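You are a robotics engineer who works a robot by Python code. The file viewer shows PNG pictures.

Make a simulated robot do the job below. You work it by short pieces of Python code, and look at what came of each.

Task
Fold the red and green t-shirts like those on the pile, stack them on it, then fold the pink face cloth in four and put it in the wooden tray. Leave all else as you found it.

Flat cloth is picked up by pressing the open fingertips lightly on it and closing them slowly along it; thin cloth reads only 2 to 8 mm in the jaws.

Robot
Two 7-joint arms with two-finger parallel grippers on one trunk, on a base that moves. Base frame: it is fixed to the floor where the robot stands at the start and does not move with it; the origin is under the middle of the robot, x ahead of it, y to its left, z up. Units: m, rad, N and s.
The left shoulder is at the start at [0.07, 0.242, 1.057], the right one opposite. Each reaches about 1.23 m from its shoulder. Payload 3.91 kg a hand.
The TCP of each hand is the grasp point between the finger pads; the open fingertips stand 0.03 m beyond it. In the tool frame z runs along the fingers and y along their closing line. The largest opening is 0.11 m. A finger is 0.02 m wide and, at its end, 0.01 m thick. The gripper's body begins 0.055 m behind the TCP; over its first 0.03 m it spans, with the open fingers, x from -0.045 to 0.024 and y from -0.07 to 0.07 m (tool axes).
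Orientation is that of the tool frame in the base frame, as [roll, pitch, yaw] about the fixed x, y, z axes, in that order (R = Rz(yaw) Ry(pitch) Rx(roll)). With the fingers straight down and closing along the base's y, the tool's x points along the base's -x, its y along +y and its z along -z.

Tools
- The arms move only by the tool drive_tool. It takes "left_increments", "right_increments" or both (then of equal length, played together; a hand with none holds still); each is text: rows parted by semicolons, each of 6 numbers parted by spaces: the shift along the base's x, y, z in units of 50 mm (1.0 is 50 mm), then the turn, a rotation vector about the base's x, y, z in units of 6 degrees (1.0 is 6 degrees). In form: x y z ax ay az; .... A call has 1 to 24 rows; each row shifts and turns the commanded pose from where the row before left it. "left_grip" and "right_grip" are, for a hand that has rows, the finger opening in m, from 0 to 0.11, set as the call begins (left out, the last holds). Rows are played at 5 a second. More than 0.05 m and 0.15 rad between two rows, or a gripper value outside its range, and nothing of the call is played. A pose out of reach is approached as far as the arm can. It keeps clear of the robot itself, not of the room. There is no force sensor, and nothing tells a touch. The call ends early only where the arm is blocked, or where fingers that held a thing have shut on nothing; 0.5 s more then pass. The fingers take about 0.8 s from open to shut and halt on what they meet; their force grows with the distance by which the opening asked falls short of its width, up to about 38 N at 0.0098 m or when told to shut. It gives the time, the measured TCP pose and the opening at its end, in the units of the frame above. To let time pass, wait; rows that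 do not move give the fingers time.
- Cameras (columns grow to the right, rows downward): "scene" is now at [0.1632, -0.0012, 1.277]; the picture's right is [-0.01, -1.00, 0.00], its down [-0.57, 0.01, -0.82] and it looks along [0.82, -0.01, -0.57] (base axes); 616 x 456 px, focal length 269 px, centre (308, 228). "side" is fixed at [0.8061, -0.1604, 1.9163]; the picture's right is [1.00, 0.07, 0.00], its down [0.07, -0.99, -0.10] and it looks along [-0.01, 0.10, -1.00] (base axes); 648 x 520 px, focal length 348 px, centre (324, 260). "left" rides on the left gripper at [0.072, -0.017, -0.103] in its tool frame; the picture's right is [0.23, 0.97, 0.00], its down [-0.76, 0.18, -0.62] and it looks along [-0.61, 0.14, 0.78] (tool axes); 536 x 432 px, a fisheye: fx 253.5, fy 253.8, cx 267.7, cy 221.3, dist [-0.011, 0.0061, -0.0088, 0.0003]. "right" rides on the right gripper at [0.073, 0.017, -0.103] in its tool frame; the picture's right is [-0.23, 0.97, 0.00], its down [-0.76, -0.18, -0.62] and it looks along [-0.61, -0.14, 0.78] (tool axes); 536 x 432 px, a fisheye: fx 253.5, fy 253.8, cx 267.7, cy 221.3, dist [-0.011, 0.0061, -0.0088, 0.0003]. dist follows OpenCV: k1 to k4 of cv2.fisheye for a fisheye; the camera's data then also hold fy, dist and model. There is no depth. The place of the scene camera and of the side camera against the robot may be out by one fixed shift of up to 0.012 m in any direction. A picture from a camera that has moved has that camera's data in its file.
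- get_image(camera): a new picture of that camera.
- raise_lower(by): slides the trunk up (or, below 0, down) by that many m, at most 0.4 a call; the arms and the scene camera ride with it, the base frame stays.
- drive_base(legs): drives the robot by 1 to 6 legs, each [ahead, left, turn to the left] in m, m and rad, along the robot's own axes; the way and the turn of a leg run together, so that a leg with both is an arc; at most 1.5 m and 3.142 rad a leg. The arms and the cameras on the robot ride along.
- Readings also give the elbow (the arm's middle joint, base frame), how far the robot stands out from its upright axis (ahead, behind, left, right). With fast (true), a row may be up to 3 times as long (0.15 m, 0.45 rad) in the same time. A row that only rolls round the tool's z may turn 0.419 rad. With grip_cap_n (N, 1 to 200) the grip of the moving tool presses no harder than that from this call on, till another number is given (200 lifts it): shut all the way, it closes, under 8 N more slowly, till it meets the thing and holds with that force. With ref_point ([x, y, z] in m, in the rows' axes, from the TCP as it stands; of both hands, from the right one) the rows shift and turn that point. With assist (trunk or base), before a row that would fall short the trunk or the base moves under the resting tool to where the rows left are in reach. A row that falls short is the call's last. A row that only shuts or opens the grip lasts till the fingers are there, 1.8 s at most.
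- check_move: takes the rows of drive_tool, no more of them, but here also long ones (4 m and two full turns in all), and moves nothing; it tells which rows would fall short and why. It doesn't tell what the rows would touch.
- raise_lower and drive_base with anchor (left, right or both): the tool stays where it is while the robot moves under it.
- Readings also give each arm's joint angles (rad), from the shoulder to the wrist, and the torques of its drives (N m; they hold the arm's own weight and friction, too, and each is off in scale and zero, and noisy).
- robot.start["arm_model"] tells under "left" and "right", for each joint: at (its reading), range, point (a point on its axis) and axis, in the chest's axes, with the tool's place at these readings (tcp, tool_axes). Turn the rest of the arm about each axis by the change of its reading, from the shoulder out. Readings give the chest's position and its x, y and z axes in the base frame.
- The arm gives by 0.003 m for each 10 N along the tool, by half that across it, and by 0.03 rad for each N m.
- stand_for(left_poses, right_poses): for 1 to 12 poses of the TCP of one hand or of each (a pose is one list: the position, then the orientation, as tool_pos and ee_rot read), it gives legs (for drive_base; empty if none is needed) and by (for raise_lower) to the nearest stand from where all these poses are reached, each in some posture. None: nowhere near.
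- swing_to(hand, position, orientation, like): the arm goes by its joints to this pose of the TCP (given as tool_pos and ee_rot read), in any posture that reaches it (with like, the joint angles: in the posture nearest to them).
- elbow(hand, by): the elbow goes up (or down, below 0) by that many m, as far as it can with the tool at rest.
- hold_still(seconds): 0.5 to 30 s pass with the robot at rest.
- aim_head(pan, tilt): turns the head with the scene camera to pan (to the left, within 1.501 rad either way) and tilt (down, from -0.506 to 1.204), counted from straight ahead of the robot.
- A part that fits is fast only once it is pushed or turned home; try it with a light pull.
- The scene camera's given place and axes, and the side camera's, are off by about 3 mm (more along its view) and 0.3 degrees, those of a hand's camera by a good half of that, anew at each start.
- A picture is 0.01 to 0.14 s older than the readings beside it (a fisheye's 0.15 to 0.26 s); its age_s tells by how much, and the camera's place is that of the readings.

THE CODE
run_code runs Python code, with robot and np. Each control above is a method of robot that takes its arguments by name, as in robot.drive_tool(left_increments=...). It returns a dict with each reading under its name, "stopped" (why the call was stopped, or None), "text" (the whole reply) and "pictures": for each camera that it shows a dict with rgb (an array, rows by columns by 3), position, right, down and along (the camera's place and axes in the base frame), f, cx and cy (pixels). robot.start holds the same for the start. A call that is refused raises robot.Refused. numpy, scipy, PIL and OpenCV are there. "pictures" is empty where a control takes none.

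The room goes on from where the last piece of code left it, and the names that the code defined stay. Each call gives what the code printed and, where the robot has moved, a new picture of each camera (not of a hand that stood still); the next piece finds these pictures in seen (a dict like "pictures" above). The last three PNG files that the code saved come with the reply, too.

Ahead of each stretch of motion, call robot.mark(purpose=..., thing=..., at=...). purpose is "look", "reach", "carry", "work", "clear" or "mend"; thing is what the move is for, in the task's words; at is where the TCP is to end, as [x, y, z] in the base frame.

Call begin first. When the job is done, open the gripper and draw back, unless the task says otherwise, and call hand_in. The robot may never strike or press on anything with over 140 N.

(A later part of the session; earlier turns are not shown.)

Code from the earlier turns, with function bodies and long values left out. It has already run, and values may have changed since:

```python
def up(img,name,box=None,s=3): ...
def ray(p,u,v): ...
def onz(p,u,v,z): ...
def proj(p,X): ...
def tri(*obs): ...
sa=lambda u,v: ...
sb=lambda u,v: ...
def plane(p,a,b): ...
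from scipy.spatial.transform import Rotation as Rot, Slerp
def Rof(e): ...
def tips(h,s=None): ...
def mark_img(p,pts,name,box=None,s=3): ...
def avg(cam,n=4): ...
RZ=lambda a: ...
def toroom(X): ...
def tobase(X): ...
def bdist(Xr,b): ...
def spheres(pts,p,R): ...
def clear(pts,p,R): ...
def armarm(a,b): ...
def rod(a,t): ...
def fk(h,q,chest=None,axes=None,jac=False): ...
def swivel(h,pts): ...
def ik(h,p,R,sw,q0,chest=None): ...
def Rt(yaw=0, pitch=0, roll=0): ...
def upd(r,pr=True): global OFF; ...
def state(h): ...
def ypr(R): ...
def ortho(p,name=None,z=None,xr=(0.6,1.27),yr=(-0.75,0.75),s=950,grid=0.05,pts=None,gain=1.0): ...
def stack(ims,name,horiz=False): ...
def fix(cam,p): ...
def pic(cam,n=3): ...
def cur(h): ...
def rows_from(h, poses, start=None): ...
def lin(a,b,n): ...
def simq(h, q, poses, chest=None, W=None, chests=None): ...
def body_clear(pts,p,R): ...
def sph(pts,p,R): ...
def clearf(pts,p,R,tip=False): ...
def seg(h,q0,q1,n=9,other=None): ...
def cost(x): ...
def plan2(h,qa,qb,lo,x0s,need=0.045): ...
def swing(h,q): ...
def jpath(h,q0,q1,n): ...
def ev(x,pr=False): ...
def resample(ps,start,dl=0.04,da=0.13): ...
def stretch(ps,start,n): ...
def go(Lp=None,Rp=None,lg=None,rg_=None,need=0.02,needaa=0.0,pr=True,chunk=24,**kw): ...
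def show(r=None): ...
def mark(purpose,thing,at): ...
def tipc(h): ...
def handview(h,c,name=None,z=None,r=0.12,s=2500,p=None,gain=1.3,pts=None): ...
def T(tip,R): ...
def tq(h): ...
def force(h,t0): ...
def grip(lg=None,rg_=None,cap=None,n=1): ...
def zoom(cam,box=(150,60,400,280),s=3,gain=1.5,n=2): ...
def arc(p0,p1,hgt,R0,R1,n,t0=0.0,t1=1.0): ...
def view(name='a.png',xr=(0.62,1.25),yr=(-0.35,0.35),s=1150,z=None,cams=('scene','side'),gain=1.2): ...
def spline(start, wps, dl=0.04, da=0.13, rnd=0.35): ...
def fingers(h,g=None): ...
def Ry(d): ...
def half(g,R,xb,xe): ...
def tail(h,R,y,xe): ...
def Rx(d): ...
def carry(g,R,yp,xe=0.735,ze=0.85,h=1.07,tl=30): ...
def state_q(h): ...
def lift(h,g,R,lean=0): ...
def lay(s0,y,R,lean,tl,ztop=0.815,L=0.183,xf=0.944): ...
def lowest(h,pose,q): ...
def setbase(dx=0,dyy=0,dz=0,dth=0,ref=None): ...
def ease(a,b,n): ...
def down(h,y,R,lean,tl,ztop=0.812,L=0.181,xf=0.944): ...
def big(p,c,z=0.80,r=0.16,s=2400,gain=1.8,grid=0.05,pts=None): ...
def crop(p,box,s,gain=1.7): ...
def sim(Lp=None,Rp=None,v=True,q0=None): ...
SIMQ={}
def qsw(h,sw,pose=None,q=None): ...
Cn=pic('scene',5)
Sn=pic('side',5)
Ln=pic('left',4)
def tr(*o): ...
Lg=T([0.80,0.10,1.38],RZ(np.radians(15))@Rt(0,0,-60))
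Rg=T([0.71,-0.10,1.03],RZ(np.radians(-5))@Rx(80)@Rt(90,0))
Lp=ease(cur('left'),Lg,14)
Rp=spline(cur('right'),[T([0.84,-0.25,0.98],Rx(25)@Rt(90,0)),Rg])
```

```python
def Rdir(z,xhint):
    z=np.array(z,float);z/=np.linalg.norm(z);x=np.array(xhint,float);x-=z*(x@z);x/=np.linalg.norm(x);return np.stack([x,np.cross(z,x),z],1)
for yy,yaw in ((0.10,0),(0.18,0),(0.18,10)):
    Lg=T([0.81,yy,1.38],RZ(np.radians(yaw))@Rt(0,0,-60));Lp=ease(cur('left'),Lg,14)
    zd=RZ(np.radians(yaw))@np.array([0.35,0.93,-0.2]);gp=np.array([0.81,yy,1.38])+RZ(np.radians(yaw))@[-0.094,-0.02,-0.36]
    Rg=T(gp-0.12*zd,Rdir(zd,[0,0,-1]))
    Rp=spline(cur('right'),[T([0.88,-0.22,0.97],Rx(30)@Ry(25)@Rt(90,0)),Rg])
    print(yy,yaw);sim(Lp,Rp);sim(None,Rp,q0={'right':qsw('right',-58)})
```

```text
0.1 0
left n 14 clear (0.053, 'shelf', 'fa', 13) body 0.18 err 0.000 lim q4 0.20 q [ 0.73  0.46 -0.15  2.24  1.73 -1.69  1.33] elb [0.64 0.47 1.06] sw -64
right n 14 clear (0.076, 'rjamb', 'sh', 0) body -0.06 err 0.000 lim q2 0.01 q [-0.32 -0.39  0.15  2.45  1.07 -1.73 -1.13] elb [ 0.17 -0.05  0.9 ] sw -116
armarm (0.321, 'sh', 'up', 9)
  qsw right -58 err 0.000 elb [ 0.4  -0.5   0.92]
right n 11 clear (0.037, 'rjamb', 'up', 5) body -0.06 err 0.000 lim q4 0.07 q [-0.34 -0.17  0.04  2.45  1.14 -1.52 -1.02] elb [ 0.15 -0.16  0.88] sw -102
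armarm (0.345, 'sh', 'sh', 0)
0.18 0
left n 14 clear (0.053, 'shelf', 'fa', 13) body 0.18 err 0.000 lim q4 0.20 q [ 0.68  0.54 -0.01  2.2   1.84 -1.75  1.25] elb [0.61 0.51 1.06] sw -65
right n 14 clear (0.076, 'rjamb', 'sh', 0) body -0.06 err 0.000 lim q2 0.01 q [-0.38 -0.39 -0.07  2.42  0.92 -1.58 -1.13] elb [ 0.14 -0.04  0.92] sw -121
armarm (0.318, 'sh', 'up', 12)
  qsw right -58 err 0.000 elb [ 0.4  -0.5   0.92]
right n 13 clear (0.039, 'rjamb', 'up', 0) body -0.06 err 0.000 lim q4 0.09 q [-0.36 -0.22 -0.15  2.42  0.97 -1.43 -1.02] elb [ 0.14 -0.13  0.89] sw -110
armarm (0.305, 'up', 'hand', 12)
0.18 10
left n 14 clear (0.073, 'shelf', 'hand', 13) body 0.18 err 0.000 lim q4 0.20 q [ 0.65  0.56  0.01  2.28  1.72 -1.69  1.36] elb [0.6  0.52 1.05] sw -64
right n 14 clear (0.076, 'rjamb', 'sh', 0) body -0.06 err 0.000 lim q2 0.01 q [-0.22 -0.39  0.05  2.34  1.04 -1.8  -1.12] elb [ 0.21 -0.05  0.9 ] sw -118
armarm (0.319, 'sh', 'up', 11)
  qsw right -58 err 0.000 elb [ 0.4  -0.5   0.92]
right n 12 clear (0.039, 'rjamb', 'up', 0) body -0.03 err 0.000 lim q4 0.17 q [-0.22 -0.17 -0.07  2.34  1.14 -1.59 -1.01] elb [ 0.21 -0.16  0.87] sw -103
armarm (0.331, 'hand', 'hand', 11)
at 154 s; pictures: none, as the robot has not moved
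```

```python
for yy,yaw in ((0.20,25),(0.24,25),(0.20,35)):
    Lg=T([0.81,yy,1.38],RZ(np.radians(yaw))@Rt(0,0,-60));Lp=ease(cur('left'),Lg,14)
    zd=RZ(np.radians(yaw))@np.array([0.35,0.93,-0.15]);gp=np.array([0.81,yy,1.38])+RZ(np.radians(yaw))@[-0.094,-0.02,-0.36]
    Rg=T(gp-0.11*zd,Rdir(zd,[0,0,-1]));print(yy,yaw,gp.round(3));sim(Lp)
    for sw in (-35,):
        q=qsw('right',sw,Rg,np.array([0.3,0.7,-0.7,2.1,1.2,-0.7,-0.7]));print(q.round(2))
        print(seg('right',state_q('right'),q,10,SIMQ['left'][-1][1:4]))
```

```text
0.2 25 [0.733 0.142 1.02 ]
left n 14 clear (0.078, 'ljamb', 'up', 13) body 0.18 err 0.000 lim q4 0.14 q [ 0.6   0.6   0.06  2.37  1.55 -1.64  1.53] elb [0.57 0.54 1.05] sw -63
armarm (0.345, 'sh', 'sh', 0)
  qsw right -35 err 0.000 elb [ 0.46 -0.59  1.01]
[ 0.36  0.72 -0.84  2.15  1.86 -0.73 -1.08]
(array([0.04865232, 0.07006806, 0.07154621, 0.06637479, 0.06182636,
       0.05786718, 0.0539314 , 0.0498278 , 0.04584134, 0.04193424]), np.float64(0.11539627409281109), np.float64(0.0), np.float64(0.4935689618002126))
0.24 25 [0.733 0.182 1.02 ]
left n 14 clear (0.071, 'ljamb', 'up', 13) body 0.18 err 0.000 lim q4 0.16 q [ 0.56  0.63  0.14  2.34  1.62 -1.67  1.47] elb [0.55 0.56 1.05] sw -64
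armarm (0.345, 'sh', 'sh', 0)
  qsw right -35 err 0.000 elb [ 0.49 -0.57  1.01]
[ 0.44  0.68 -0.94  2.14  1.81 -0.66 -1.02]
(array([0.04865232, 0.07330227, 0.07461898, 0.07097262, 0.06752319,
       0.06422582, 0.06103339, 0.05789754, 0.05476948, 0.05160067]), np.float64(0.12733552143449586), np.float64(0.0), np.float64(0.5403766587200521))
0.2 35 [0.744 0.13  1.02 ]
left n 14 clear (0.076, 'ljamb', 'up', 13) body 0.18 err 0.000 lim q4 0.08 q [ 0.6   0.62  0.04  2.44  1.41 -1.63  1.67] elb [0.57 0.55 1.05] sw -61
armarm (0.345, 'sh', 'sh', 0)
  qsw right -35 err 0.000 elb [ 0.5  -0.57  1.01]
[ 0.45  0.68 -0.84  2.02  2.04 -0.94 -1.22]
(array([0.04865232, 0.06871154, 0.07467807, 0.07111101, 0.06777633,
       0.064628  , 0.06161559, 0.05868567, 0.05578312, 0.05285233]), np.float64(0.10250997168917153), np.float64(0.0), np.float64(0.4623415271666899))
at 154 s; pictures: none, as the robot has not moved
```

```python
yy,yaw=0.24,25
Lg=T([0.81,yy,1.38],RZ(np.radians(yaw))@Rt(0,0,-60));Lp=ease(cur('left'),Lg,14)
zd=RZ(np.radians(yaw))@np.array([0.35,0.93,-0.15]);gp=np.array([0.81,yy,1.38])+RZ(np.radians(yaw))@[-0.094,-0.02,-0.36]
Rg=T(gp-0.12*zd,Rdir(zd,[0,0,-1]))
q=qsw('right',-35,Rg,np.array([0.3,0.7,-0.7,2.1,1.2,-0.7,-0.7]))
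r=go(Lp,None,pr=False)
mark('reach','green t-shirt',gp)
try: r=swing('right',q)
except robot.Refused as e: print('refused',e)
```

```text
qsw right -35 err 0.000 elb [ 0.49 -0.57  1.01]
t 162.3 base [0.2217, 0.0103, 0.064] chest 1.3918
left [0.7985 0.263  1.3948] ypr [ 25.  -0. -60.] gap 0.0044 elb [0.55 0.56 1.05] sw -64 (0.07, 'ljamb', 'up') q [ 0.56  0.64  0.14  2.34  1.61 -1.66  1.46] tq [22.95, 26.79, 5.37, 4.93]
right [0.7402 0.0372 1.0423] ypr [88. 81.  6.] gap 0.0405 elb [ 0.57 -0.62  1.12] sw -15 (0.034, 'rwall', 'up') q [ 0.78  0.82 -1.35  2.14  2.18 -0.39 -1.29] tq [31.49, 8.32, 11.86, 9.84]
armarm (0.345, 'sh', 'sh')
at 162 s; pictures: scene, right, left, side
```

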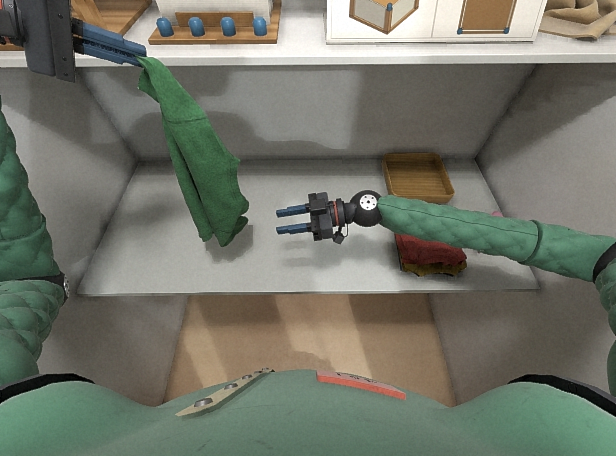

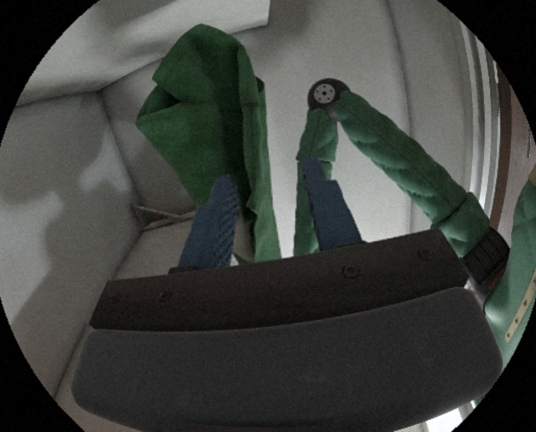

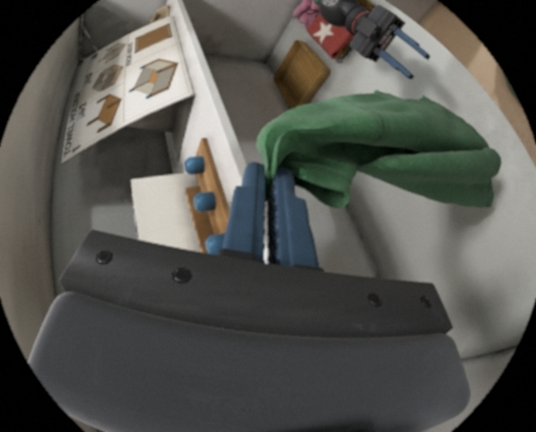

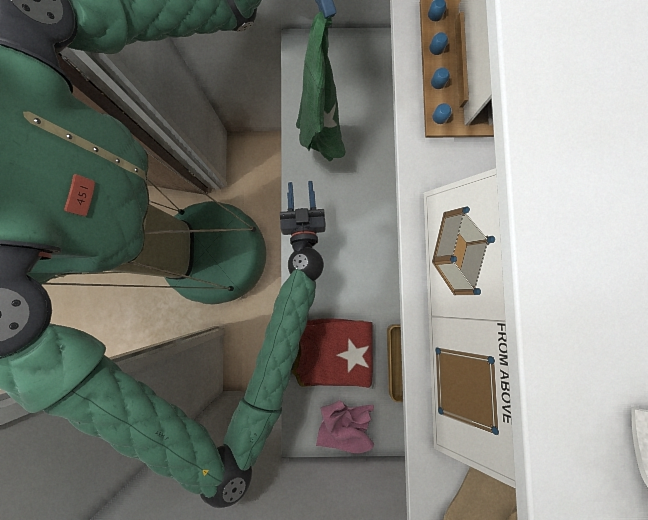

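```python
Cn=pic('scene',5);Sn=pic('side',5);Ln=pic('left',3);Rn=pic('right',5)
stack([crop(Cn,(185,140,265,255),8,1.7),crop(Rn,(170,10,320,270),3.6,2.2),crop(Sn,(290,70,355,170),7,1.8)],'a.png',True)
print('neck up',tr((Cn,240,159),(Ln,375,91)))
print('neck low',tr((Cn,249,202),(Ln,423,95)))
```

```text
neck up (array([0.789, 0.131, 1.189]), [0.0002, 0.0002])
neck low (array([0.761, 0.129, 1.08 ]), [0.0001, 0.0001])
at 162 s; pictures: a.png
```

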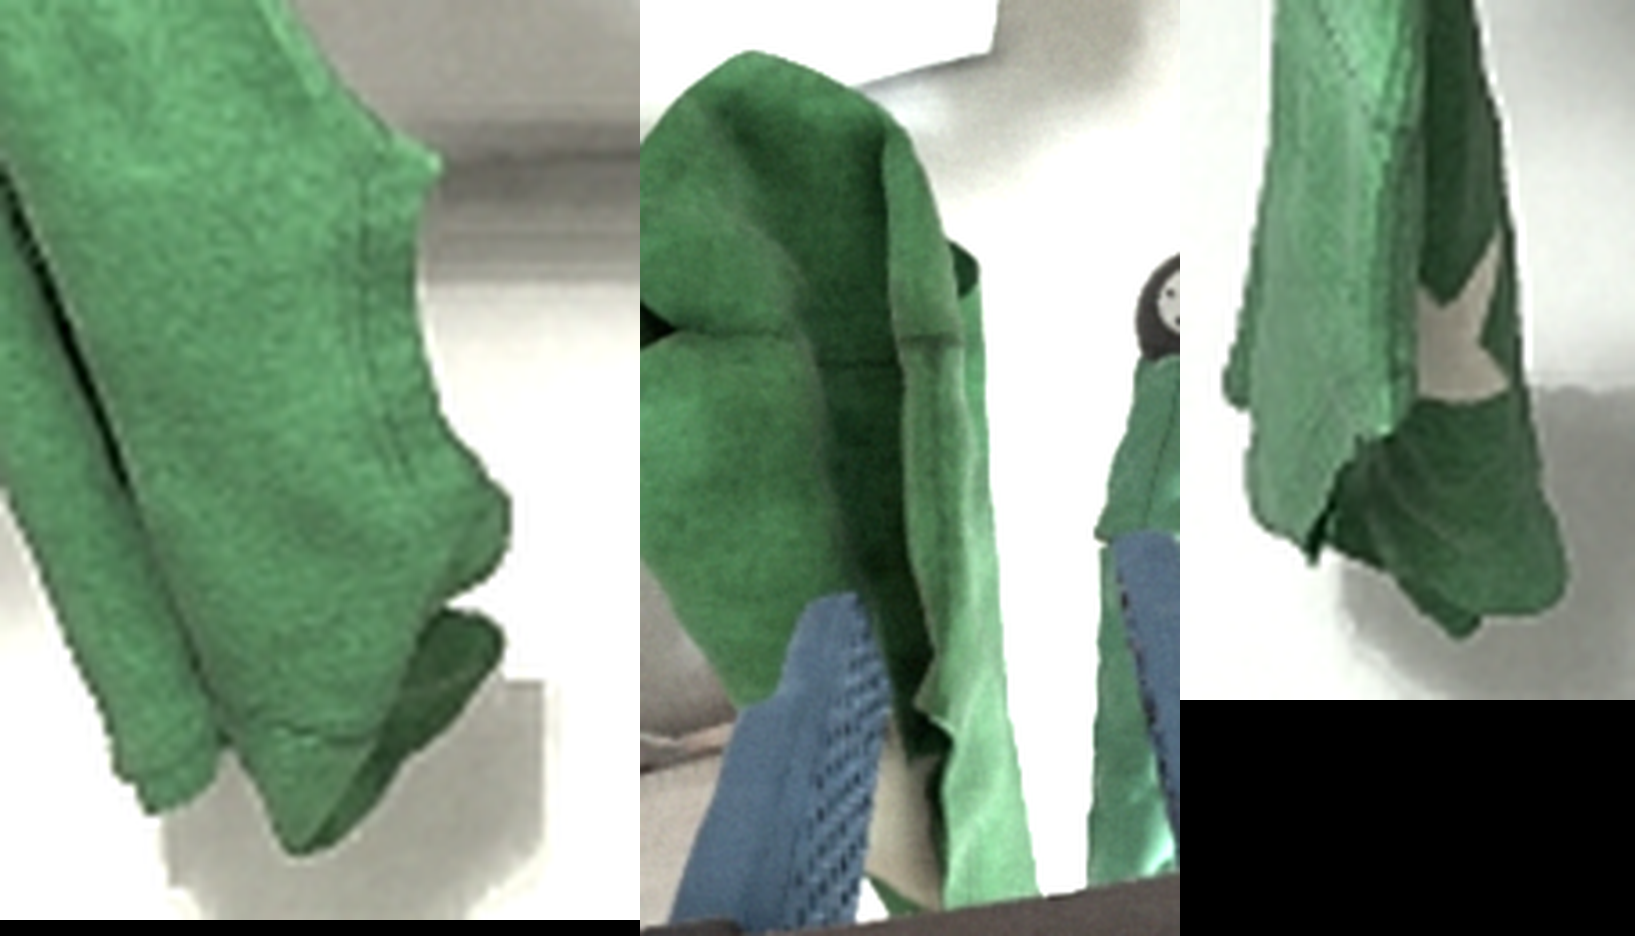

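```python
sm=tr((Cn,231.2,232.2),(Rn,241,104.7));nk=tr((Cn,246.7,202.3),(Rn,247.5,204))
print(sm,nk,tr((Cn,246.7,202.3),(Rn,247.5,204),(Sn,308.5,150)))
print('inner seam',tr((Cn,217,231),(Rn,259,104.5)))
print(tipc('right'),cur('right')[1].round(2))
```

```text
(array([0.743, 0.189, 0.99 ]), [0.0081, 0.0081]) (array([0.764, 0.134, 1.079]), [0.0018, 0.0018]) (array([0.762, 0.134, 1.08 ]), [0.0013, 0.0031, 0.0025])
inner seam (array([0.732, 0.222, 1.   ]), [0.0008, 0.0008])
[0.73793486 0.06681225 1.03787687] [[-0.   -1.   -0.08]
 [-0.15 -0.07  0.99]
 [-0.99  0.02 -0.15]]
at 162 s; pictures: none, as the robot has not moved
```

```python
Rgr=Rdir([-0.14,0.98,-0.08],[0,0,-1]);gp=np.array([0.745,0.203,1.016])
Rp=spline(cur('right'),[T(gp-0.05*Rgr[:,2],Rgr),T(gp,Rgr)],dl=0.022)
r=go(None,Rp,rg_=0.044)
stack([crop(pic('scene'),(185,150,295,265),7,1.7),crop(pic('right'),(150,10,380,270),3.2,2.2)],'a.png',True)
```

```text
t 164.3 base [0.2217, 0.0103, 0.064] chest 1.3913
left [0.7982 0.2629 1.3951] ypr [ 25.  -0. -60.] gap 0.0044 elb [0.55 0.56 1.05] sw -64 (0.07, 'ljamb', 'up') q [ 0.56  0.64  0.13  2.34  1.61 -1.66  1.47] tq [22.27, 27.58, 5.88, 4.63]
right [0.7488 0.1731 1.0189] ypr [99. 85. -1.] gap 0.0444 elb [ 0.63 -0.5   1.05] sw -24 (0.079, 'rjamb', 'sh') q [ 0.78  0.54 -1.39  1.97  2.14 -0.37 -1.3 ] tq [36.04, 0.09, 12.31, 10.61]
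armarm (0.345, 'sh', 'sh')
at 165 s; pictures: scene, right, side, a.png
```

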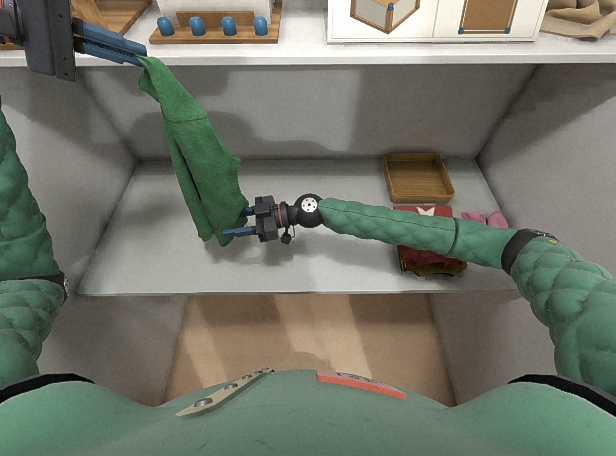

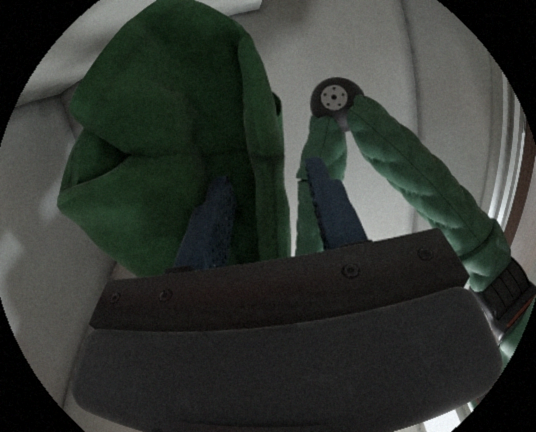

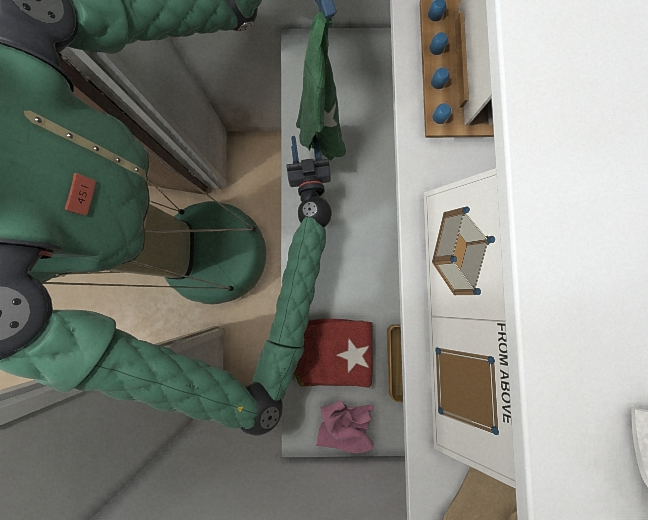

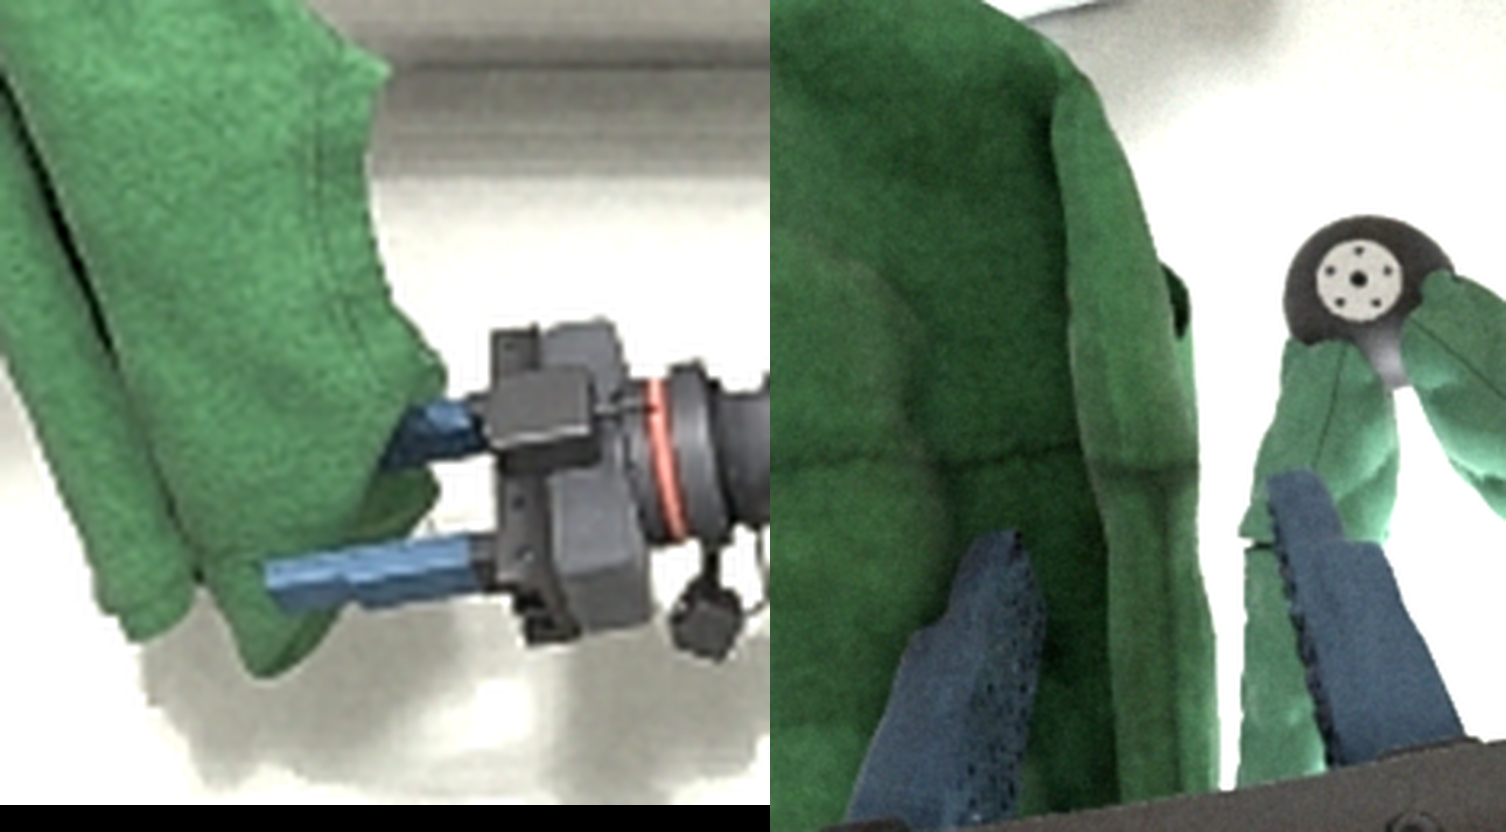

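```python
r=grip(None,0.0,cap=30)
def pair(ws,n):
    # ws: list of (left pose, right pose); same timing for both hands
    Lp=spline(cur('left'),[w[0] for w in ws],dl=0.005,da=0.02);Rp=spline(cur('right'),[w[1] for w in ws],dl=0.005,da=0.02)
    return stretch(Lp,cur('left'),n),stretch(Rp,cur('right'),n)
def tipof(ps): return np.array([p+R@[0,0,0.03] for p,R in ps])
RH=Rx(60)@Rt(90,0)
ws=[(T([0.80,0.27,1.27],RZ(0.1)@Rt(0,0,-60)),T([0.78,-0.05,1.13],Rx(70)@Rt(90,0))),(T([0.79,0.20,1.10],Rt(0,0,-70)),T([0.79,-0.11,1.27],RH)),(T([0.78,0.0,1.02],Rt(0,0,-75)),T([0.79,-0.13,1.36],RH))]
Lp,Rp=pair(ws,20)
print(np.linalg.norm(tipof(Lp)-tipof(Rp),axis=1).round(2),np.linalg.norm(tipc('left')-tipc('right')))
sim(Lp,Rp)
for sw in (-45,-55): sim(Lp,Rp,q0={'right':qsw('right',sw)})
```

```text
t 166.6 gaps 0.0044 0.0024 None
[0.34 0.31 0.29 0.27 0.26 0.25 0.24 0.23 0.24 0.24 0.24 0.25 0.25 0.26
 0.27 0.28 0.3  0.32 0.34 0.36] 0.37114748953009596
left n 20 clear (0.037, 'ljamb', 'up', 12) body 0.09 err 0.000 lim q4 0.19 q [ 0.02  0.17 -0.16  2.13  1.41 -1.49  0.59] elb [0.33 0.32 0.86] sw -79
right n 20 clear (-0.06, 'rwall', 'up', 12) body 0.23 err 0.000 lim q4 0.22 q [ 1.5   1.2  -1.3   2.27  2.26 -0.84 -0.67] elb [ 0.52 -0.74  1.39] sw -6
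armarm (0.345, 'sh', 'sh', 0)
  qsw right -45 err 0.000 elb [ 0.54 -0.45  0.96]
left n 20 clear (0.037, 'ljamb', 'up', 12) body 0.09 err 0.000 lim q4 0.19 q [ 0.02  0.17 -0.16  2.13  1.41 -1.49  0.59] elb [0.33 0.32 0.86] sw -79
right n 20 clear (-0.052, 'rwall', 'up', 19) body 0.18 err 0.000 lim q4 0.22 q [ 0.98  1.04 -0.68  2.27  2.04 -1.08 -0.48] elb [ 0.55 -0.7   1.25] sw -24
armarm (0.345, 'sh', 'sh', 0)
  qsw right -55 err 0.000 elb [ 0.49 -0.41  0.92]
left n 20 clear (0.037, 'ljamb', 'up', 12) body 0.09 err 0.000 lim q4 0.19 q [ 0.02  0.17 -0.16  2.13  1.41 -1.49  0.59] elb [0.33 0.32 0.86] sw -79
right n 20 clear (-0.018, 'rwall', 'up', 19) body 0.15 err 0.000 lim q4 0.22 q [ 0.84  0.93 -0.49  2.27  1.96 -1.21 -0.41] elb [ 0.56 -0.67  1.19] sw -33
armarm (0.345, 'sh', 'sh', 0)
at 167 s; pictures: scene, right, side
```

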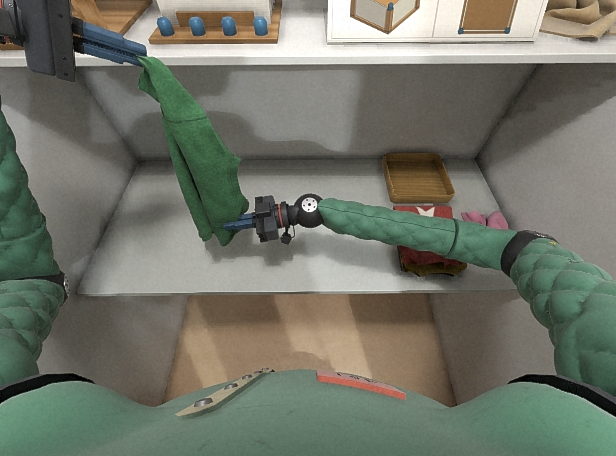

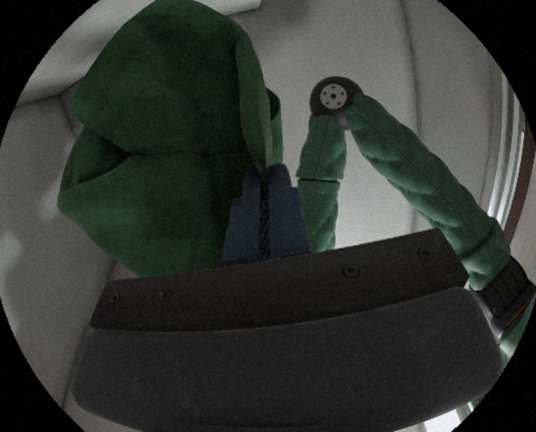

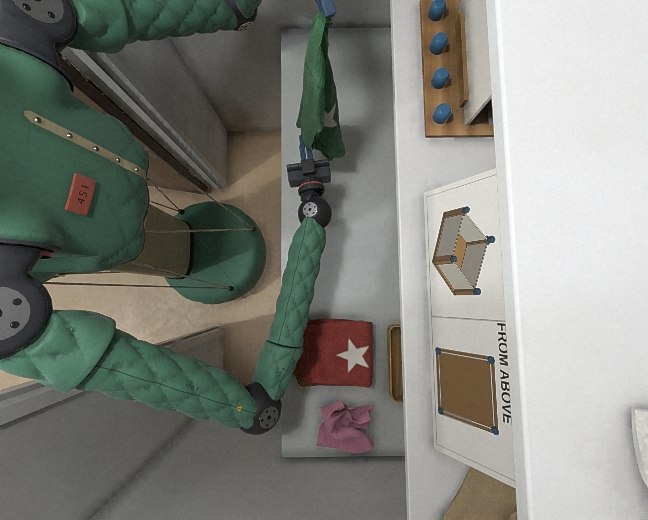

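```python
def turnpair(n,rt,ang1=-62,d=0.35,RLend=None,RRend=None,mid=None):
    l0,r0=tipc('left'),tipc('right');v=l0-r0;a0=np.degrees(np.arctan2(v[2],v[1]));Lp=[];Rp=[]
    sl=Slerp([0,1],Rot.from_matrix([cur('left')[1],RLend]));sr=Slerp([0,1],Rot.from_matrix([cur('right')[1],RRend]))
    for t in np.linspace(0,1,n+1)[1:]:
        s=t*t*(3-2*t)*0.6+0.4*t;a=np.radians(a0+(ang1-a0)*s)
        rr=(1-s)**2*r0+2*s*(1-s)*np.array(mid)+s*s*np.array(rt)
        dd=np.hypot(v[1],v[2])*(1-min(1,4*s))+d*min(1,4*s)
        ll=rr+np.array([v[0]*(1-s),dd*np.cos(a),dd*np.sin(a)])
        Lp.append(T(ll,sl(s).as_matrix()));Rp.append(T(rr,sr(s).as_matrix()))
    return Lp,Rp
for mid in ([0.78,-0.12,1.10],[0.79,-0.18,1.12]):
  for RLe in (Rt(0,0,-75),Rx(-70)@Rt(-60,0)):
    Lp,Rp=turnpair(24,[0.79,-0.09,1.35],-66,0.335,RLe,Rx(55)@Rt(90,0),mid)
    print(tipof(Lp)[:,1].max().round(2),tipof(Lp)[-1].round(2));sim(Lp,Rp,q0={'right':qsw('right',-75)})
```

```text
0.31 [0.79 0.05 1.04]
  qsw right -75 err 0.000 elb [ 0.4  -0.31  0.87]
left n 24 clear (0.024, 'ljamb', 'up', 16) body 0.09 err 0.000 lim q4 0.18 q [ 0.04  0.18 -0.07  2.14  1.47 -1.57  0.61] elb [0.35 0.33 0.86] sw -78
right n 24 clear (0.045, 'shelf', 'hand', 21) body 0.06 err 0.000 lim q4 0.22 q [ 0.76  0.61 -0.32  2.28  1.73 -1.55 -0.24] elb [ 0.63 -0.55  1.09] sw -51
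armarm (0.345, 'sh', 'sh', 0)
0.31 [0.79 0.05 1.04]
  qsw right -75 err 0.000 elb [ 0.4  -0.31  0.87]
left n 24 clear (0.03, 'ljamb', 'up', 16) body 0.09 err 0.000 lim q4 0.18 q [ 0.06  0.18 -0.08  2.16  1.4  -1.62 -0.39] elb [0.36 0.33 0.86] sw -78
right n 24 clear (0.045, 'shelf', 'hand', 21) body 0.06 err 0.000 lim q4 0.22 q [ 0.76  0.61 -0.32  2.28  1.73 -1.55 -0.24] elb [ 0.63 -0.55  1.09] sw -51
armarm (0.345, 'sh', 'sh', 0)
0.28 [0.79 0.05 1.04]
  qsw right -75 err 0.000 elb [ 0.4  -0.31  0.87]
left n 24 clear (0.029, 'ljamb', 'up', 16) body 0.09 err 0.000 lim q4 0.18 q [ 0.04  0.2  -0.08  2.14  1.48 -1.55  0.61] elb [0.35 0.34 0.86] sw -77
right n 24 clear (0.044, 'shelf', 'hand', 19) body 0.07 err 0.000 lim q4 0.23 q [ 0.77  0.62 -0.33  2.28  1.73 -1.54 -0.24] elb [ 0.63 -0.55  1.1 ] sw -50
armarm (0.345, 'sh', 'sh', 0)
0.28 [0.79 0.05 1.04]
  qsw right -75 err 0.000 elb [ 0.4  -0.31  0.87]
left n 24 clear (0.033, 'ljamb', 'up', 16) body 0.10 err 0.000 lim q4 0.18 q [ 0.06  0.21 -0.1   2.16  1.41 -1.58 -0.39] elb [0.36 0.35 0.87] sw -76
right n 24 clear (0.044, 'shelf', 'hand', 19) body 0.07 err 0.000 lim q4 0.23 q [ 0.77  0.62 -0.33  2.28  1.73 -1.54 -0.24] elb [ 0.63 -0.55  1.1 ] sw -50
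armarm (0.345, 'sh', 'sh', 0)
at 167 s; pictures: none, as the robot has not moved
```

```python
mark('work','green t-shirt',[0.79,-0.11,1.37])
r=upd(robot.elbow(hand='right',by=-0.19))
Lp,Rp=turnpair(24,[0.785,-0.09,1.35],-66,0.35,Rx(-70)@Rt(-65,0),Rx(55)@Rt(90,0),[0.79,-0.18,1.14])
sim(Lp,Rp)
v=tipof(Lp)-tipof(Rp);k=int(np.argmin(np.abs(v[:,2]+0.05)))+1;print(k)
r=go(Lp[:k],Rp[:k])
crop(pic('scene'),(130,70,400,300),4,1.5).save('a.png')
```

```text
t 169.4 base [0.2217, 0.0103, 0.064] chest 1.3919
left [0.7986 0.2633 1.3948] ypr [ 25.  -0. -60.] gap 0.0044 elb [0.55 0.56 1.05] sw -64 (0.068, 'ljamb', 'up') q [ 0.57  0.63  0.13  2.34  1.6  -1.65  1.47] tq [22.9, 25.73, 5.35, 4.15]
right [0.7489 0.1737 1.0185] ypr [99. 85. -0.] gap 0.0024 elb [ 0.4  -0.31  0.87] sw -75 (0.08, 'rjamb', 'sh') q [ 0.16  0.15 -0.61  1.96  1.48 -1.11 -1.05] tq [24.39, -7.64, 1.29, 14.65]
armarm (0.345, 'sh', 'sh')
left n 24 clear (0.03, 'ljamb', 'up', 17) body 0.09 err 0.000 lim q4 0.18 q [ 0.04  0.2  -0.08  2.15  1.41 -1.6  -0.51] elb [0.35 0.34 0.86] sw -77
right n 24 clear (0.047, 'shelf', 'hand', 16) body 0.06 err 0.000 lim q4 0.22 q [ 0.76  0.62 -0.33  2.29  1.73 -1.54 -0.24] elb [ 0.62 -0.55  1.1 ] sw -51
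armarm (0.345, 'sh', 'sh', 0)
14
t 173.2 base [0.2217, 0.0104, 0.064] chest 1.3921
left [0.8006 0.2848 1.1662] ypr [ -5.  36. -64.] gap 0.0044 elb [0.38 0.45 0.91] sw -69 (0.041, 'ljamb', 'up') q [ 0.12  0.4   0.27  2.19  1.66 -1.67  0.12] tq [16.06, 27.01, 4.04, 12.28]
right [ 0.783  -0.1165  1.2103] ypr [92. 67.  2.] gap 0.0024 elb [ 0.48 -0.54  0.98] sw -53 (0.052, 'rjamb', 'up') q [ 0.36  0.58 -0.26  2.26  1.7  -1.38 -0.62] tq [29.22, 11.57, 8.12, 7.91]
armarm (0.345, 'sh', 'sh')
at 175 s; pictures: scene, right, left, side, a.png
```

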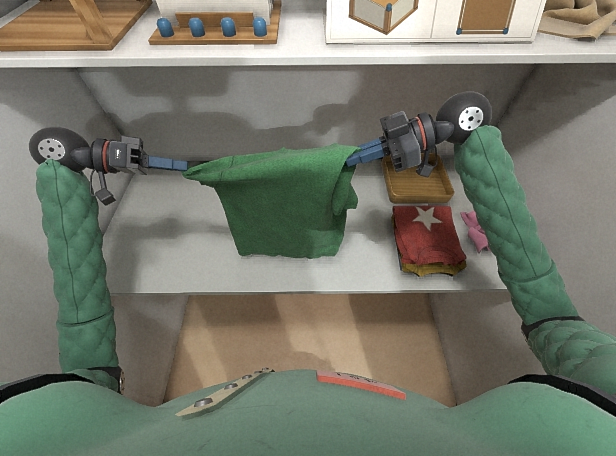

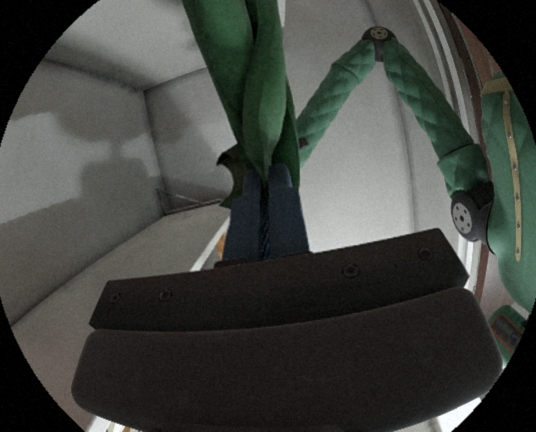

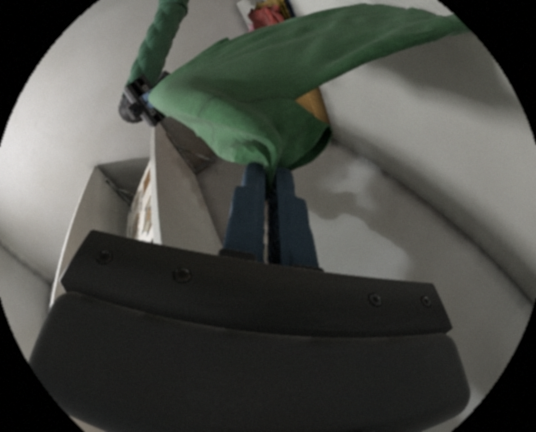

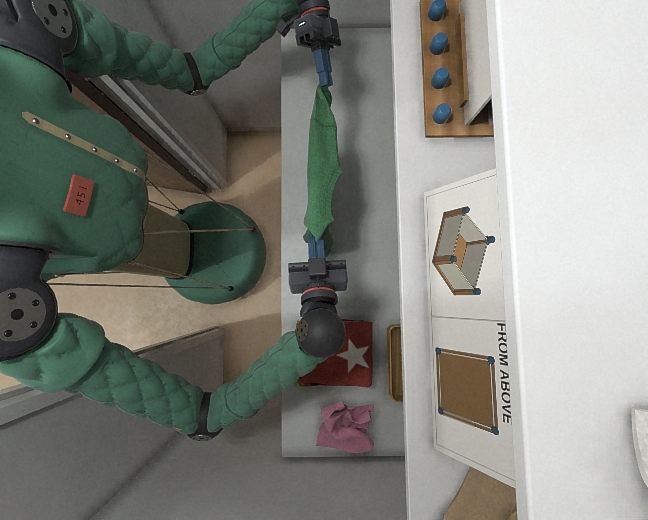

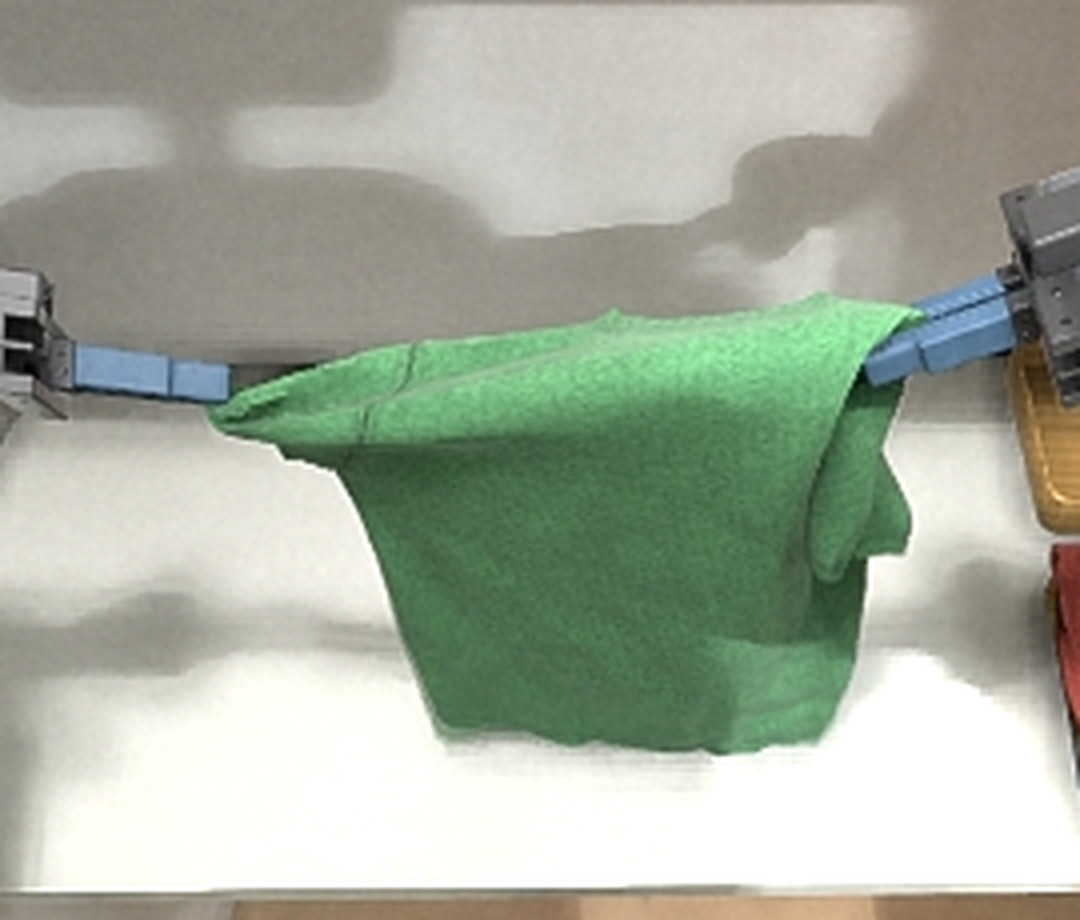

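```python
def laypath(xb=0.625,tb=-28):
    yR,yL=-0.065,0.297
    W=[([0.76,yR-0.015,1.255],90,Ry(-10)@Rx(60)@Rt(90,0),Ry(-5)@Rx(-65)@Rt(-30,0)),
       ([xb,yR,1.25],90,RZ(0.35)@Ry(tb*0.5)@Rx(50)@Rt(90,0),RZ(-0.3)@Rx(-60)@Rt(-20,0)),
       ([xb,yR,1.12],88,RZ(0.35)@Ry(tb*0.5)@Rx(45)@Rt(90,0),RZ(-0.3)@Rx(-55)@Rt(-15,0)),
       ([0.85,yR,0.975],55,Ry(-15)@Rx(40)@Rt(90,0),Rx(-50)@Rt(-10,0)),
       ([1.03,yR,0.875],25,Ry(-15)@Rx(30)@Rt(90,0),Rt(0,0,-45)),
       ([1.108,yR,0.85],12,Ry(-12)@Rx(25)@Rt(90,0),Rt(0,0,-45))]
    Lw=[];Rw=[]
    for p,a,RR_,RL_ in W:
        p=np.array(p);a=np.radians(a);l=p+[-0.047*np.cos(a),0.362,-0.047*np.sin(a)]
        Lw.append(T(l,RL_));Rw.append(T(p,RR_))
    return Lw,Rw
def dual(Lw,Rw,dl=0.03,da=0.12):
    # same corner rounding and timing for both hands
    def chaikin(pts):
        for it in range(2):
            new=[pts[0]]
            for i,(a,c) in enumerate(zip(pts[:-1],pts[1:])):
                sl=Slerp([0,1],Rot.from_matrix([a[1],c[1]]));f=lambda t:(np.array(a[0])*(1-t)+np.array(c[0])*t,sl(t).as_matrix())
                if i>0:new.append(f(0.25))
                if i<len(pts)-2:new.append(f(0.75))
            new.append(pts[-1]);pts=new
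        return pts
    A=chaikin([cur('left')]+list(Lw));B=chaikin([cur('right')]+list(Rw));s=[0]
    for i in range(len(A)-1):
        s.append(s[-1]+max(1e-6,*[max(np.linalg.norm(X[i+1][0]-X[i][0])/dl,Rot.from_matrix(X[i+1][1]@X[i][1].T).magnitude()/da) for X in(A,B)]))
    n=max(1,int(np.ceil(s[-1]-1e-6)));ts=np.linspace(0,s[-1],n+1)[1:];ts[-1]=s[-1];out=[]
    for X in(A,B):
        Pn=np.array([p for p,R in X]);sl=Slerp(s,Rot.from_matrix([R for p,R in X]))
        out.append([(np.array([np.interp(t,s,Pn[:,k]) for k in range(3)]),sl(t).as_matrix()) for t in ts])
    return out
Lp,Rp=dual(*laypath());sim(Lp,Rp)
print(np.linalg.norm(tipof(Lp)-tipof(Rp),axis=1).round(3))
for h in('left','right'): print([(clear(*k[1:4])[:2],int(np.degrees(swivel(h,k[1]))),round(k[0][3],2)) for k in SIMQ[h][::3]])
```

```text
left n 28 clear (-0.036, 'ljamb', 'up', 9) body 0.15 err 0.000 lim q6 0.01 q [ 0.48  0.37 -0.1   1.25  1.17 -1.69  0.09] elb [0.55 0.43 0.96] sw -66
right n 28 clear (0.029, 'back', 'hand', 27) body 0.17 err 0.000 lim q4 0.06 q [ 0.83  0.3  -0.81  1.11  1.22 -1.56 -1.  ] elb [ 0.69 -0.38  1.06] sw -43
armarm (0.345, 'sh', 'sh', 0)
[0.356 0.361 0.364 0.364 0.364 0.365 0.365 0.365 0.365 0.365 0.365 0.364
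 0.364 0.364 0.364 0.364 0.364 0.364 0.365 0.365 0.365 0.365 0.365 0.365
 0.365 0.365 0.365 0.365]
[((0.04, 'ljamb'), -67, np.float64(2.2)), ((0.026, 'ljamb'), -61, np.float64(2.27)), ((-0.007, 'ljamb'), -57, np.float64(2.36)), ((-0.036, 'ljamb'), -56, np.float64(2.3)), ((-0.022, 'ljamb'), -57, np.float64(2.18)), ((-0.001, 'ljamb'), -59, np.float64(2.04)), ((0.025, 'ljamb'), -60, np.float64(1.89)), ((0.052, 'ljamb'), -62, np.float64(1.71)), ((0.075, 'ljamb'), -63, np.float64(1.5)), ((0.068, 'table'), -65, np.float64(1.25))]
[((0.056, 'rjamb'), -51, np.float64(2.29)), ((0.064, 'rjamb'), -49, np.float64(2.38)), ((0.064, 'rjamb'), -46, np.float64(2.45)), ((0.054, 'rjamb'), -44, np.float64(2.39)), ((0.053, 'rjamb'), -43, np.float64(2.25)), ((0.059, 'rjamb'), -44, np.float64(2.08)), ((0.068, 'rjamb'), -44, np.float64(1.89)), ((0.076, 'rjamb'), -44, np.float64(1.67)), ((0.076, 'rjamb'), -44, np.float64(1.41)), ((0.029, 'back'), -43, np.float64(1.11))]
at 175 s; pictures: none, as the robot has not moved
```

```python
def laypath(xb=0.66,sh=0.04,ly=10,ll=-55):
    yR=-0.07
    W=[([0.76,yR-0.02,1.26],90,Ry(-5)@Rx(60)@Rt(90,0),RZ(np.radians(ly))@Rx(-62)@Rt(-30,0)),
       ([xb,yR-sh,1.255],90,RZ(0.15)@Ry(-5)@Rx(52)@Rt(90,0),RZ(np.radians(ly))@Rx(ll)@Rt(-20,0)),
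       ([xb,yR-sh,1.16],88,RZ(0.15)@Ry(-5)@Rx(45)@Rt(90,0),RZ(np.radians(ly))@Rx(ll)@Rt(-15,0)),
       ([0.85,yR-sh*0.2,0.985],55,Ry(-12)@Rx(40)@Rt(90,0),RZ(np.radians(ly))@Rx(-50)@Rt(-10,0)),
       ([1.03,yR,0.88],25,Ry(-12)@Rx(30)@Rt(90,0),Rt(0,0,-45)),
       ([1.108,yR,0.85],12,Ry(-10)@Rx(25)@Rt(90,0),Rt(0,0,-45))]
    Lw=[];Rw=[]
    for p,a,RR_,RL_ in W:
        p=np.array(p);a=np.radians(a);l=p+[-0.047*np.cos(a),0.362,-0.047*np.sin(a)]
        Lw.append(T(l,RL_));Rw.append(T(p,RR_))
    return Lw,Rw
ql=qsw('left',-84)
for args in [(0.66,0.04,10,-55),(0.66,0.04,0,-55),(0.65,0.06,0,-58),(0.66,0.06,-10,-60)]:
    Lp,Rp=dual(*laypath(*args));print(args);sim(Lp,Rp,q0={'left':ql})
```

```text
qsw left -84 err 0.000 elb [0.42 0.35 0.88]
(0.66, 0.04, 10, -55)
left n 27 clear (-0.013, 'ljamb', 'up', 9) body 0.11 err 0.001 lim q6 0.01 q [ 0.48  0.29  0.    1.25  1.06 -1.76  0.06] elb [0.56 0.39 0.95] sw -73
right n 27 clear (0.033, 'back', 'hand', 26) body 0.17 err 0.000 lim q4 0.02 q [ 0.81  0.3  -0.79  1.14  1.19 -1.55 -1.01] elb [ 0.68 -0.39  1.05] sw -44
armarm (0.345, 'sh', 'sh', 0)
(0.66, 0.04, 0, -55)
left n 27 clear (-0.002, 'ljamb', 'up', 9) body 0.11 err 0.000 lim q6 0.01 q [ 0.48  0.32 -0.03  1.25  1.1  -1.74  0.07] elb [0.56 0.4  0.95] sw -71
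right n 27 clear (0.033, 'back', 'hand', 26) body 0.17 err 0.000 lim q4 0.02 q [ 0.81  0.3  -0.79  1.14  1.19 -1.55 -1.01] elb [ 0.68 -0.39  1.05] sw -44
armarm (0.345, 'sh', 'sh', 0)
(0.65, 0.06, 0, -58)
left n 27 clear (-0.004, 'ljamb', 'up', 9) body 0.11 err 0.000 lim q6 0.01 q [ 0.48  0.3  -0.02  1.25  1.08 -1.75  0.06] elb [0.56 0.4  0.95] sw -72
right n 27 clear (0.033, 'back', 'hand', 26) body 0.17 err 0.005 lim q4 0.01 q [ 0.81  0.3  -0.79  1.14  1.18 -1.55 -1.01] elb [ 0.68 -0.39  1.05] sw -45
armarm (0.345, 'sh', 'sh', 0)
(0.66, 0.06, -10, -60)
left n 27 clear (0.008, 'ljamb', 'up', 9) body 0.11 err 0.000 lim q6 0.01 q [ 0.48  0.34 -0.06  1.25  1.13 -1.72  0.08] elb [0.56 0.41 0.96] sw -69
right n 27 clear (0.033, 'back', 'hand', 26) body 0.17 err 0.000 lim q4 0.02 q [ 0.81  0.3  -0.78  1.14  1.18 -1.56 -1.01] elb [ 0.68 -0.39  1.05] sw -45
armarm (0.345, 'sh', 'sh', 0)
at 175 s; pictures: none, as the robot has not moved
```

```python
def laypath(xb=0.70,sh=0.03,ly=0,ll=-70,yR=-0.085):
    RLh=RZ(np.radians(ly))@Rx(ll)@Rt(-30,0)
    W=[([0.76,yR-0.01,1.27],90,Rx(65)@Rt(90,0),RLh),
       ([xb-0.01,yR-sh,1.27],90,RZ(0.1)@Rx(62)@Rt(90,0),RLh),
       ([xb+0.005,yR-sh,1.225],88,RZ(0.1)@Rx(62)@Rt(90,0),RLh),
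       ([xb+0.17,yR-sh*0.6,1.07],70,Rx(62)@Rt(90,0),Rx(-65)@Rt(-20,0)),
       ([xb+0.33,yR,0.915],40,Rx(42)@Rt(90,0),Rx(-52)@Rt(-5,0)),
       ([xb+0.435,yR,0.85],12,Rx(28)@Rt(90,0),Rt(0,0,-45))]
    Lw=[];Rw=[]
    for p,a,RR_,RL_ in W:
        p=np.array(p);a=np.radians(a);l=p+[-0.047*np.cos(a),0.362,-0.047*np.sin(a)]
        Lw.append(T(l,RL_));Rw.append(T(p,RR_))
    return Lw,Rw
for args in [(0.70,0.03,0,-70),(0.70,0.03,10,-75),(0.69,0.03,15,-80)]:
    Lp,Rp=dual(*laypath(*args));print(args);sim(Lp,Rp);sim(Lp,None,q0={'left':ql})
```

```text
(0.7, 0.03, 0, -70)
left n 25 clear (0.017, 'ljamb', 'up', 5) body 0.16 err 0.000 lim q4 0.16 q [ 0.54  0.37 -0.18  1.18  1.2  -1.64  0.09] elb [0.58 0.42 0.98] sw -64
right n 25 clear (0.023, 'back', 'hand', 24) body 0.17 err 0.000 lim q4 0.06 q [ 0.77  0.32 -0.72  1.17  1.12 -1.43 -1.11] elb [ 0.67 -0.4   1.04] sw -47
armarm (0.345, 'sh', 'sh', 0)
left n 25 clear (0.067, 'ljamb', 'up', 6) body 0.10 err 0.000 lim q6 0.01 q [ 0.53  0.27 -0.01  1.18  1.04 -1.74  0.04] elb [0.58 0.38 0.96] sw -75
armarm (0.345, 'sh', 'sh', 0)
(0.7, 0.03, 10, -75)
left n 25 clear (0.0, 'ljamb', 'up', 5) body 0.15 err 0.000 lim q4 0.10 q [ 0.54  0.37 -0.18  1.18  1.2  -1.64  0.09] elb [0.58 0.42 0.98] sw -64
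right n 25 clear (0.023, 'back', 'hand', 24) body 0.17 err 0.000 lim q4 0.06 q [ 0.77  0.32 -0.72  1.17  1.12 -1.43 -1.11] elb [ 0.67 -0.4   1.04] sw -47
armarm (0.345, 'sh', 'sh', 0)
left n 25 clear (0.068, 'table', 'hand', 24) body 0.08 err 0.000 lim q6 0.04 q [ 0.53  0.26 -0.    1.18  1.02 -1.75  0.04] elb [0.58 0.37 0.96] sw -76
armarm (0.345, 'sh', 'sh', 0)
(0.69, 0.03, 15, -80)
left n 26 clear (-0.025, 'ljamb', 'up', 5) body 0.13 err 0.000 lim q4 0.07 q [ 0.52  0.37 -0.16  1.21  1.19 -1.65  0.1 ] elb [0.57 0.42 0.97] sw -64
right n 26 clear (0.033, 'back', 'hand', 25) body 0.17 err 0.000 lim q4 0.05 q [ 0.75  0.33 -0.71  1.21  1.11 -1.44 -1.09] elb [ 0.66 -0.4   1.03] sw -47
armarm (0.345, 'sh', 'sh', 0)
left n 26 clear (0.068, 'table', 'hand', 25) body 0.06 err 0.000 lim q6 0.05 q [ 0.51  0.26  0.01  1.21  1.02 -1.76  0.05] elb [0.57 0.37 0.96] sw -76
armarm (0.345, 'sh', 'sh', 0)
at 175 s; pictures: none, as the robot has not moved
```

```python
import inspect
for h in ('left','right'):
    print(h, tipc(h))
```

```text
left [0.8060051  0.25722082 1.15559552]
right [ 0.78121957 -0.08894648  1.19868248]
at 175 s; pictures: none, as the robot has not moved
```

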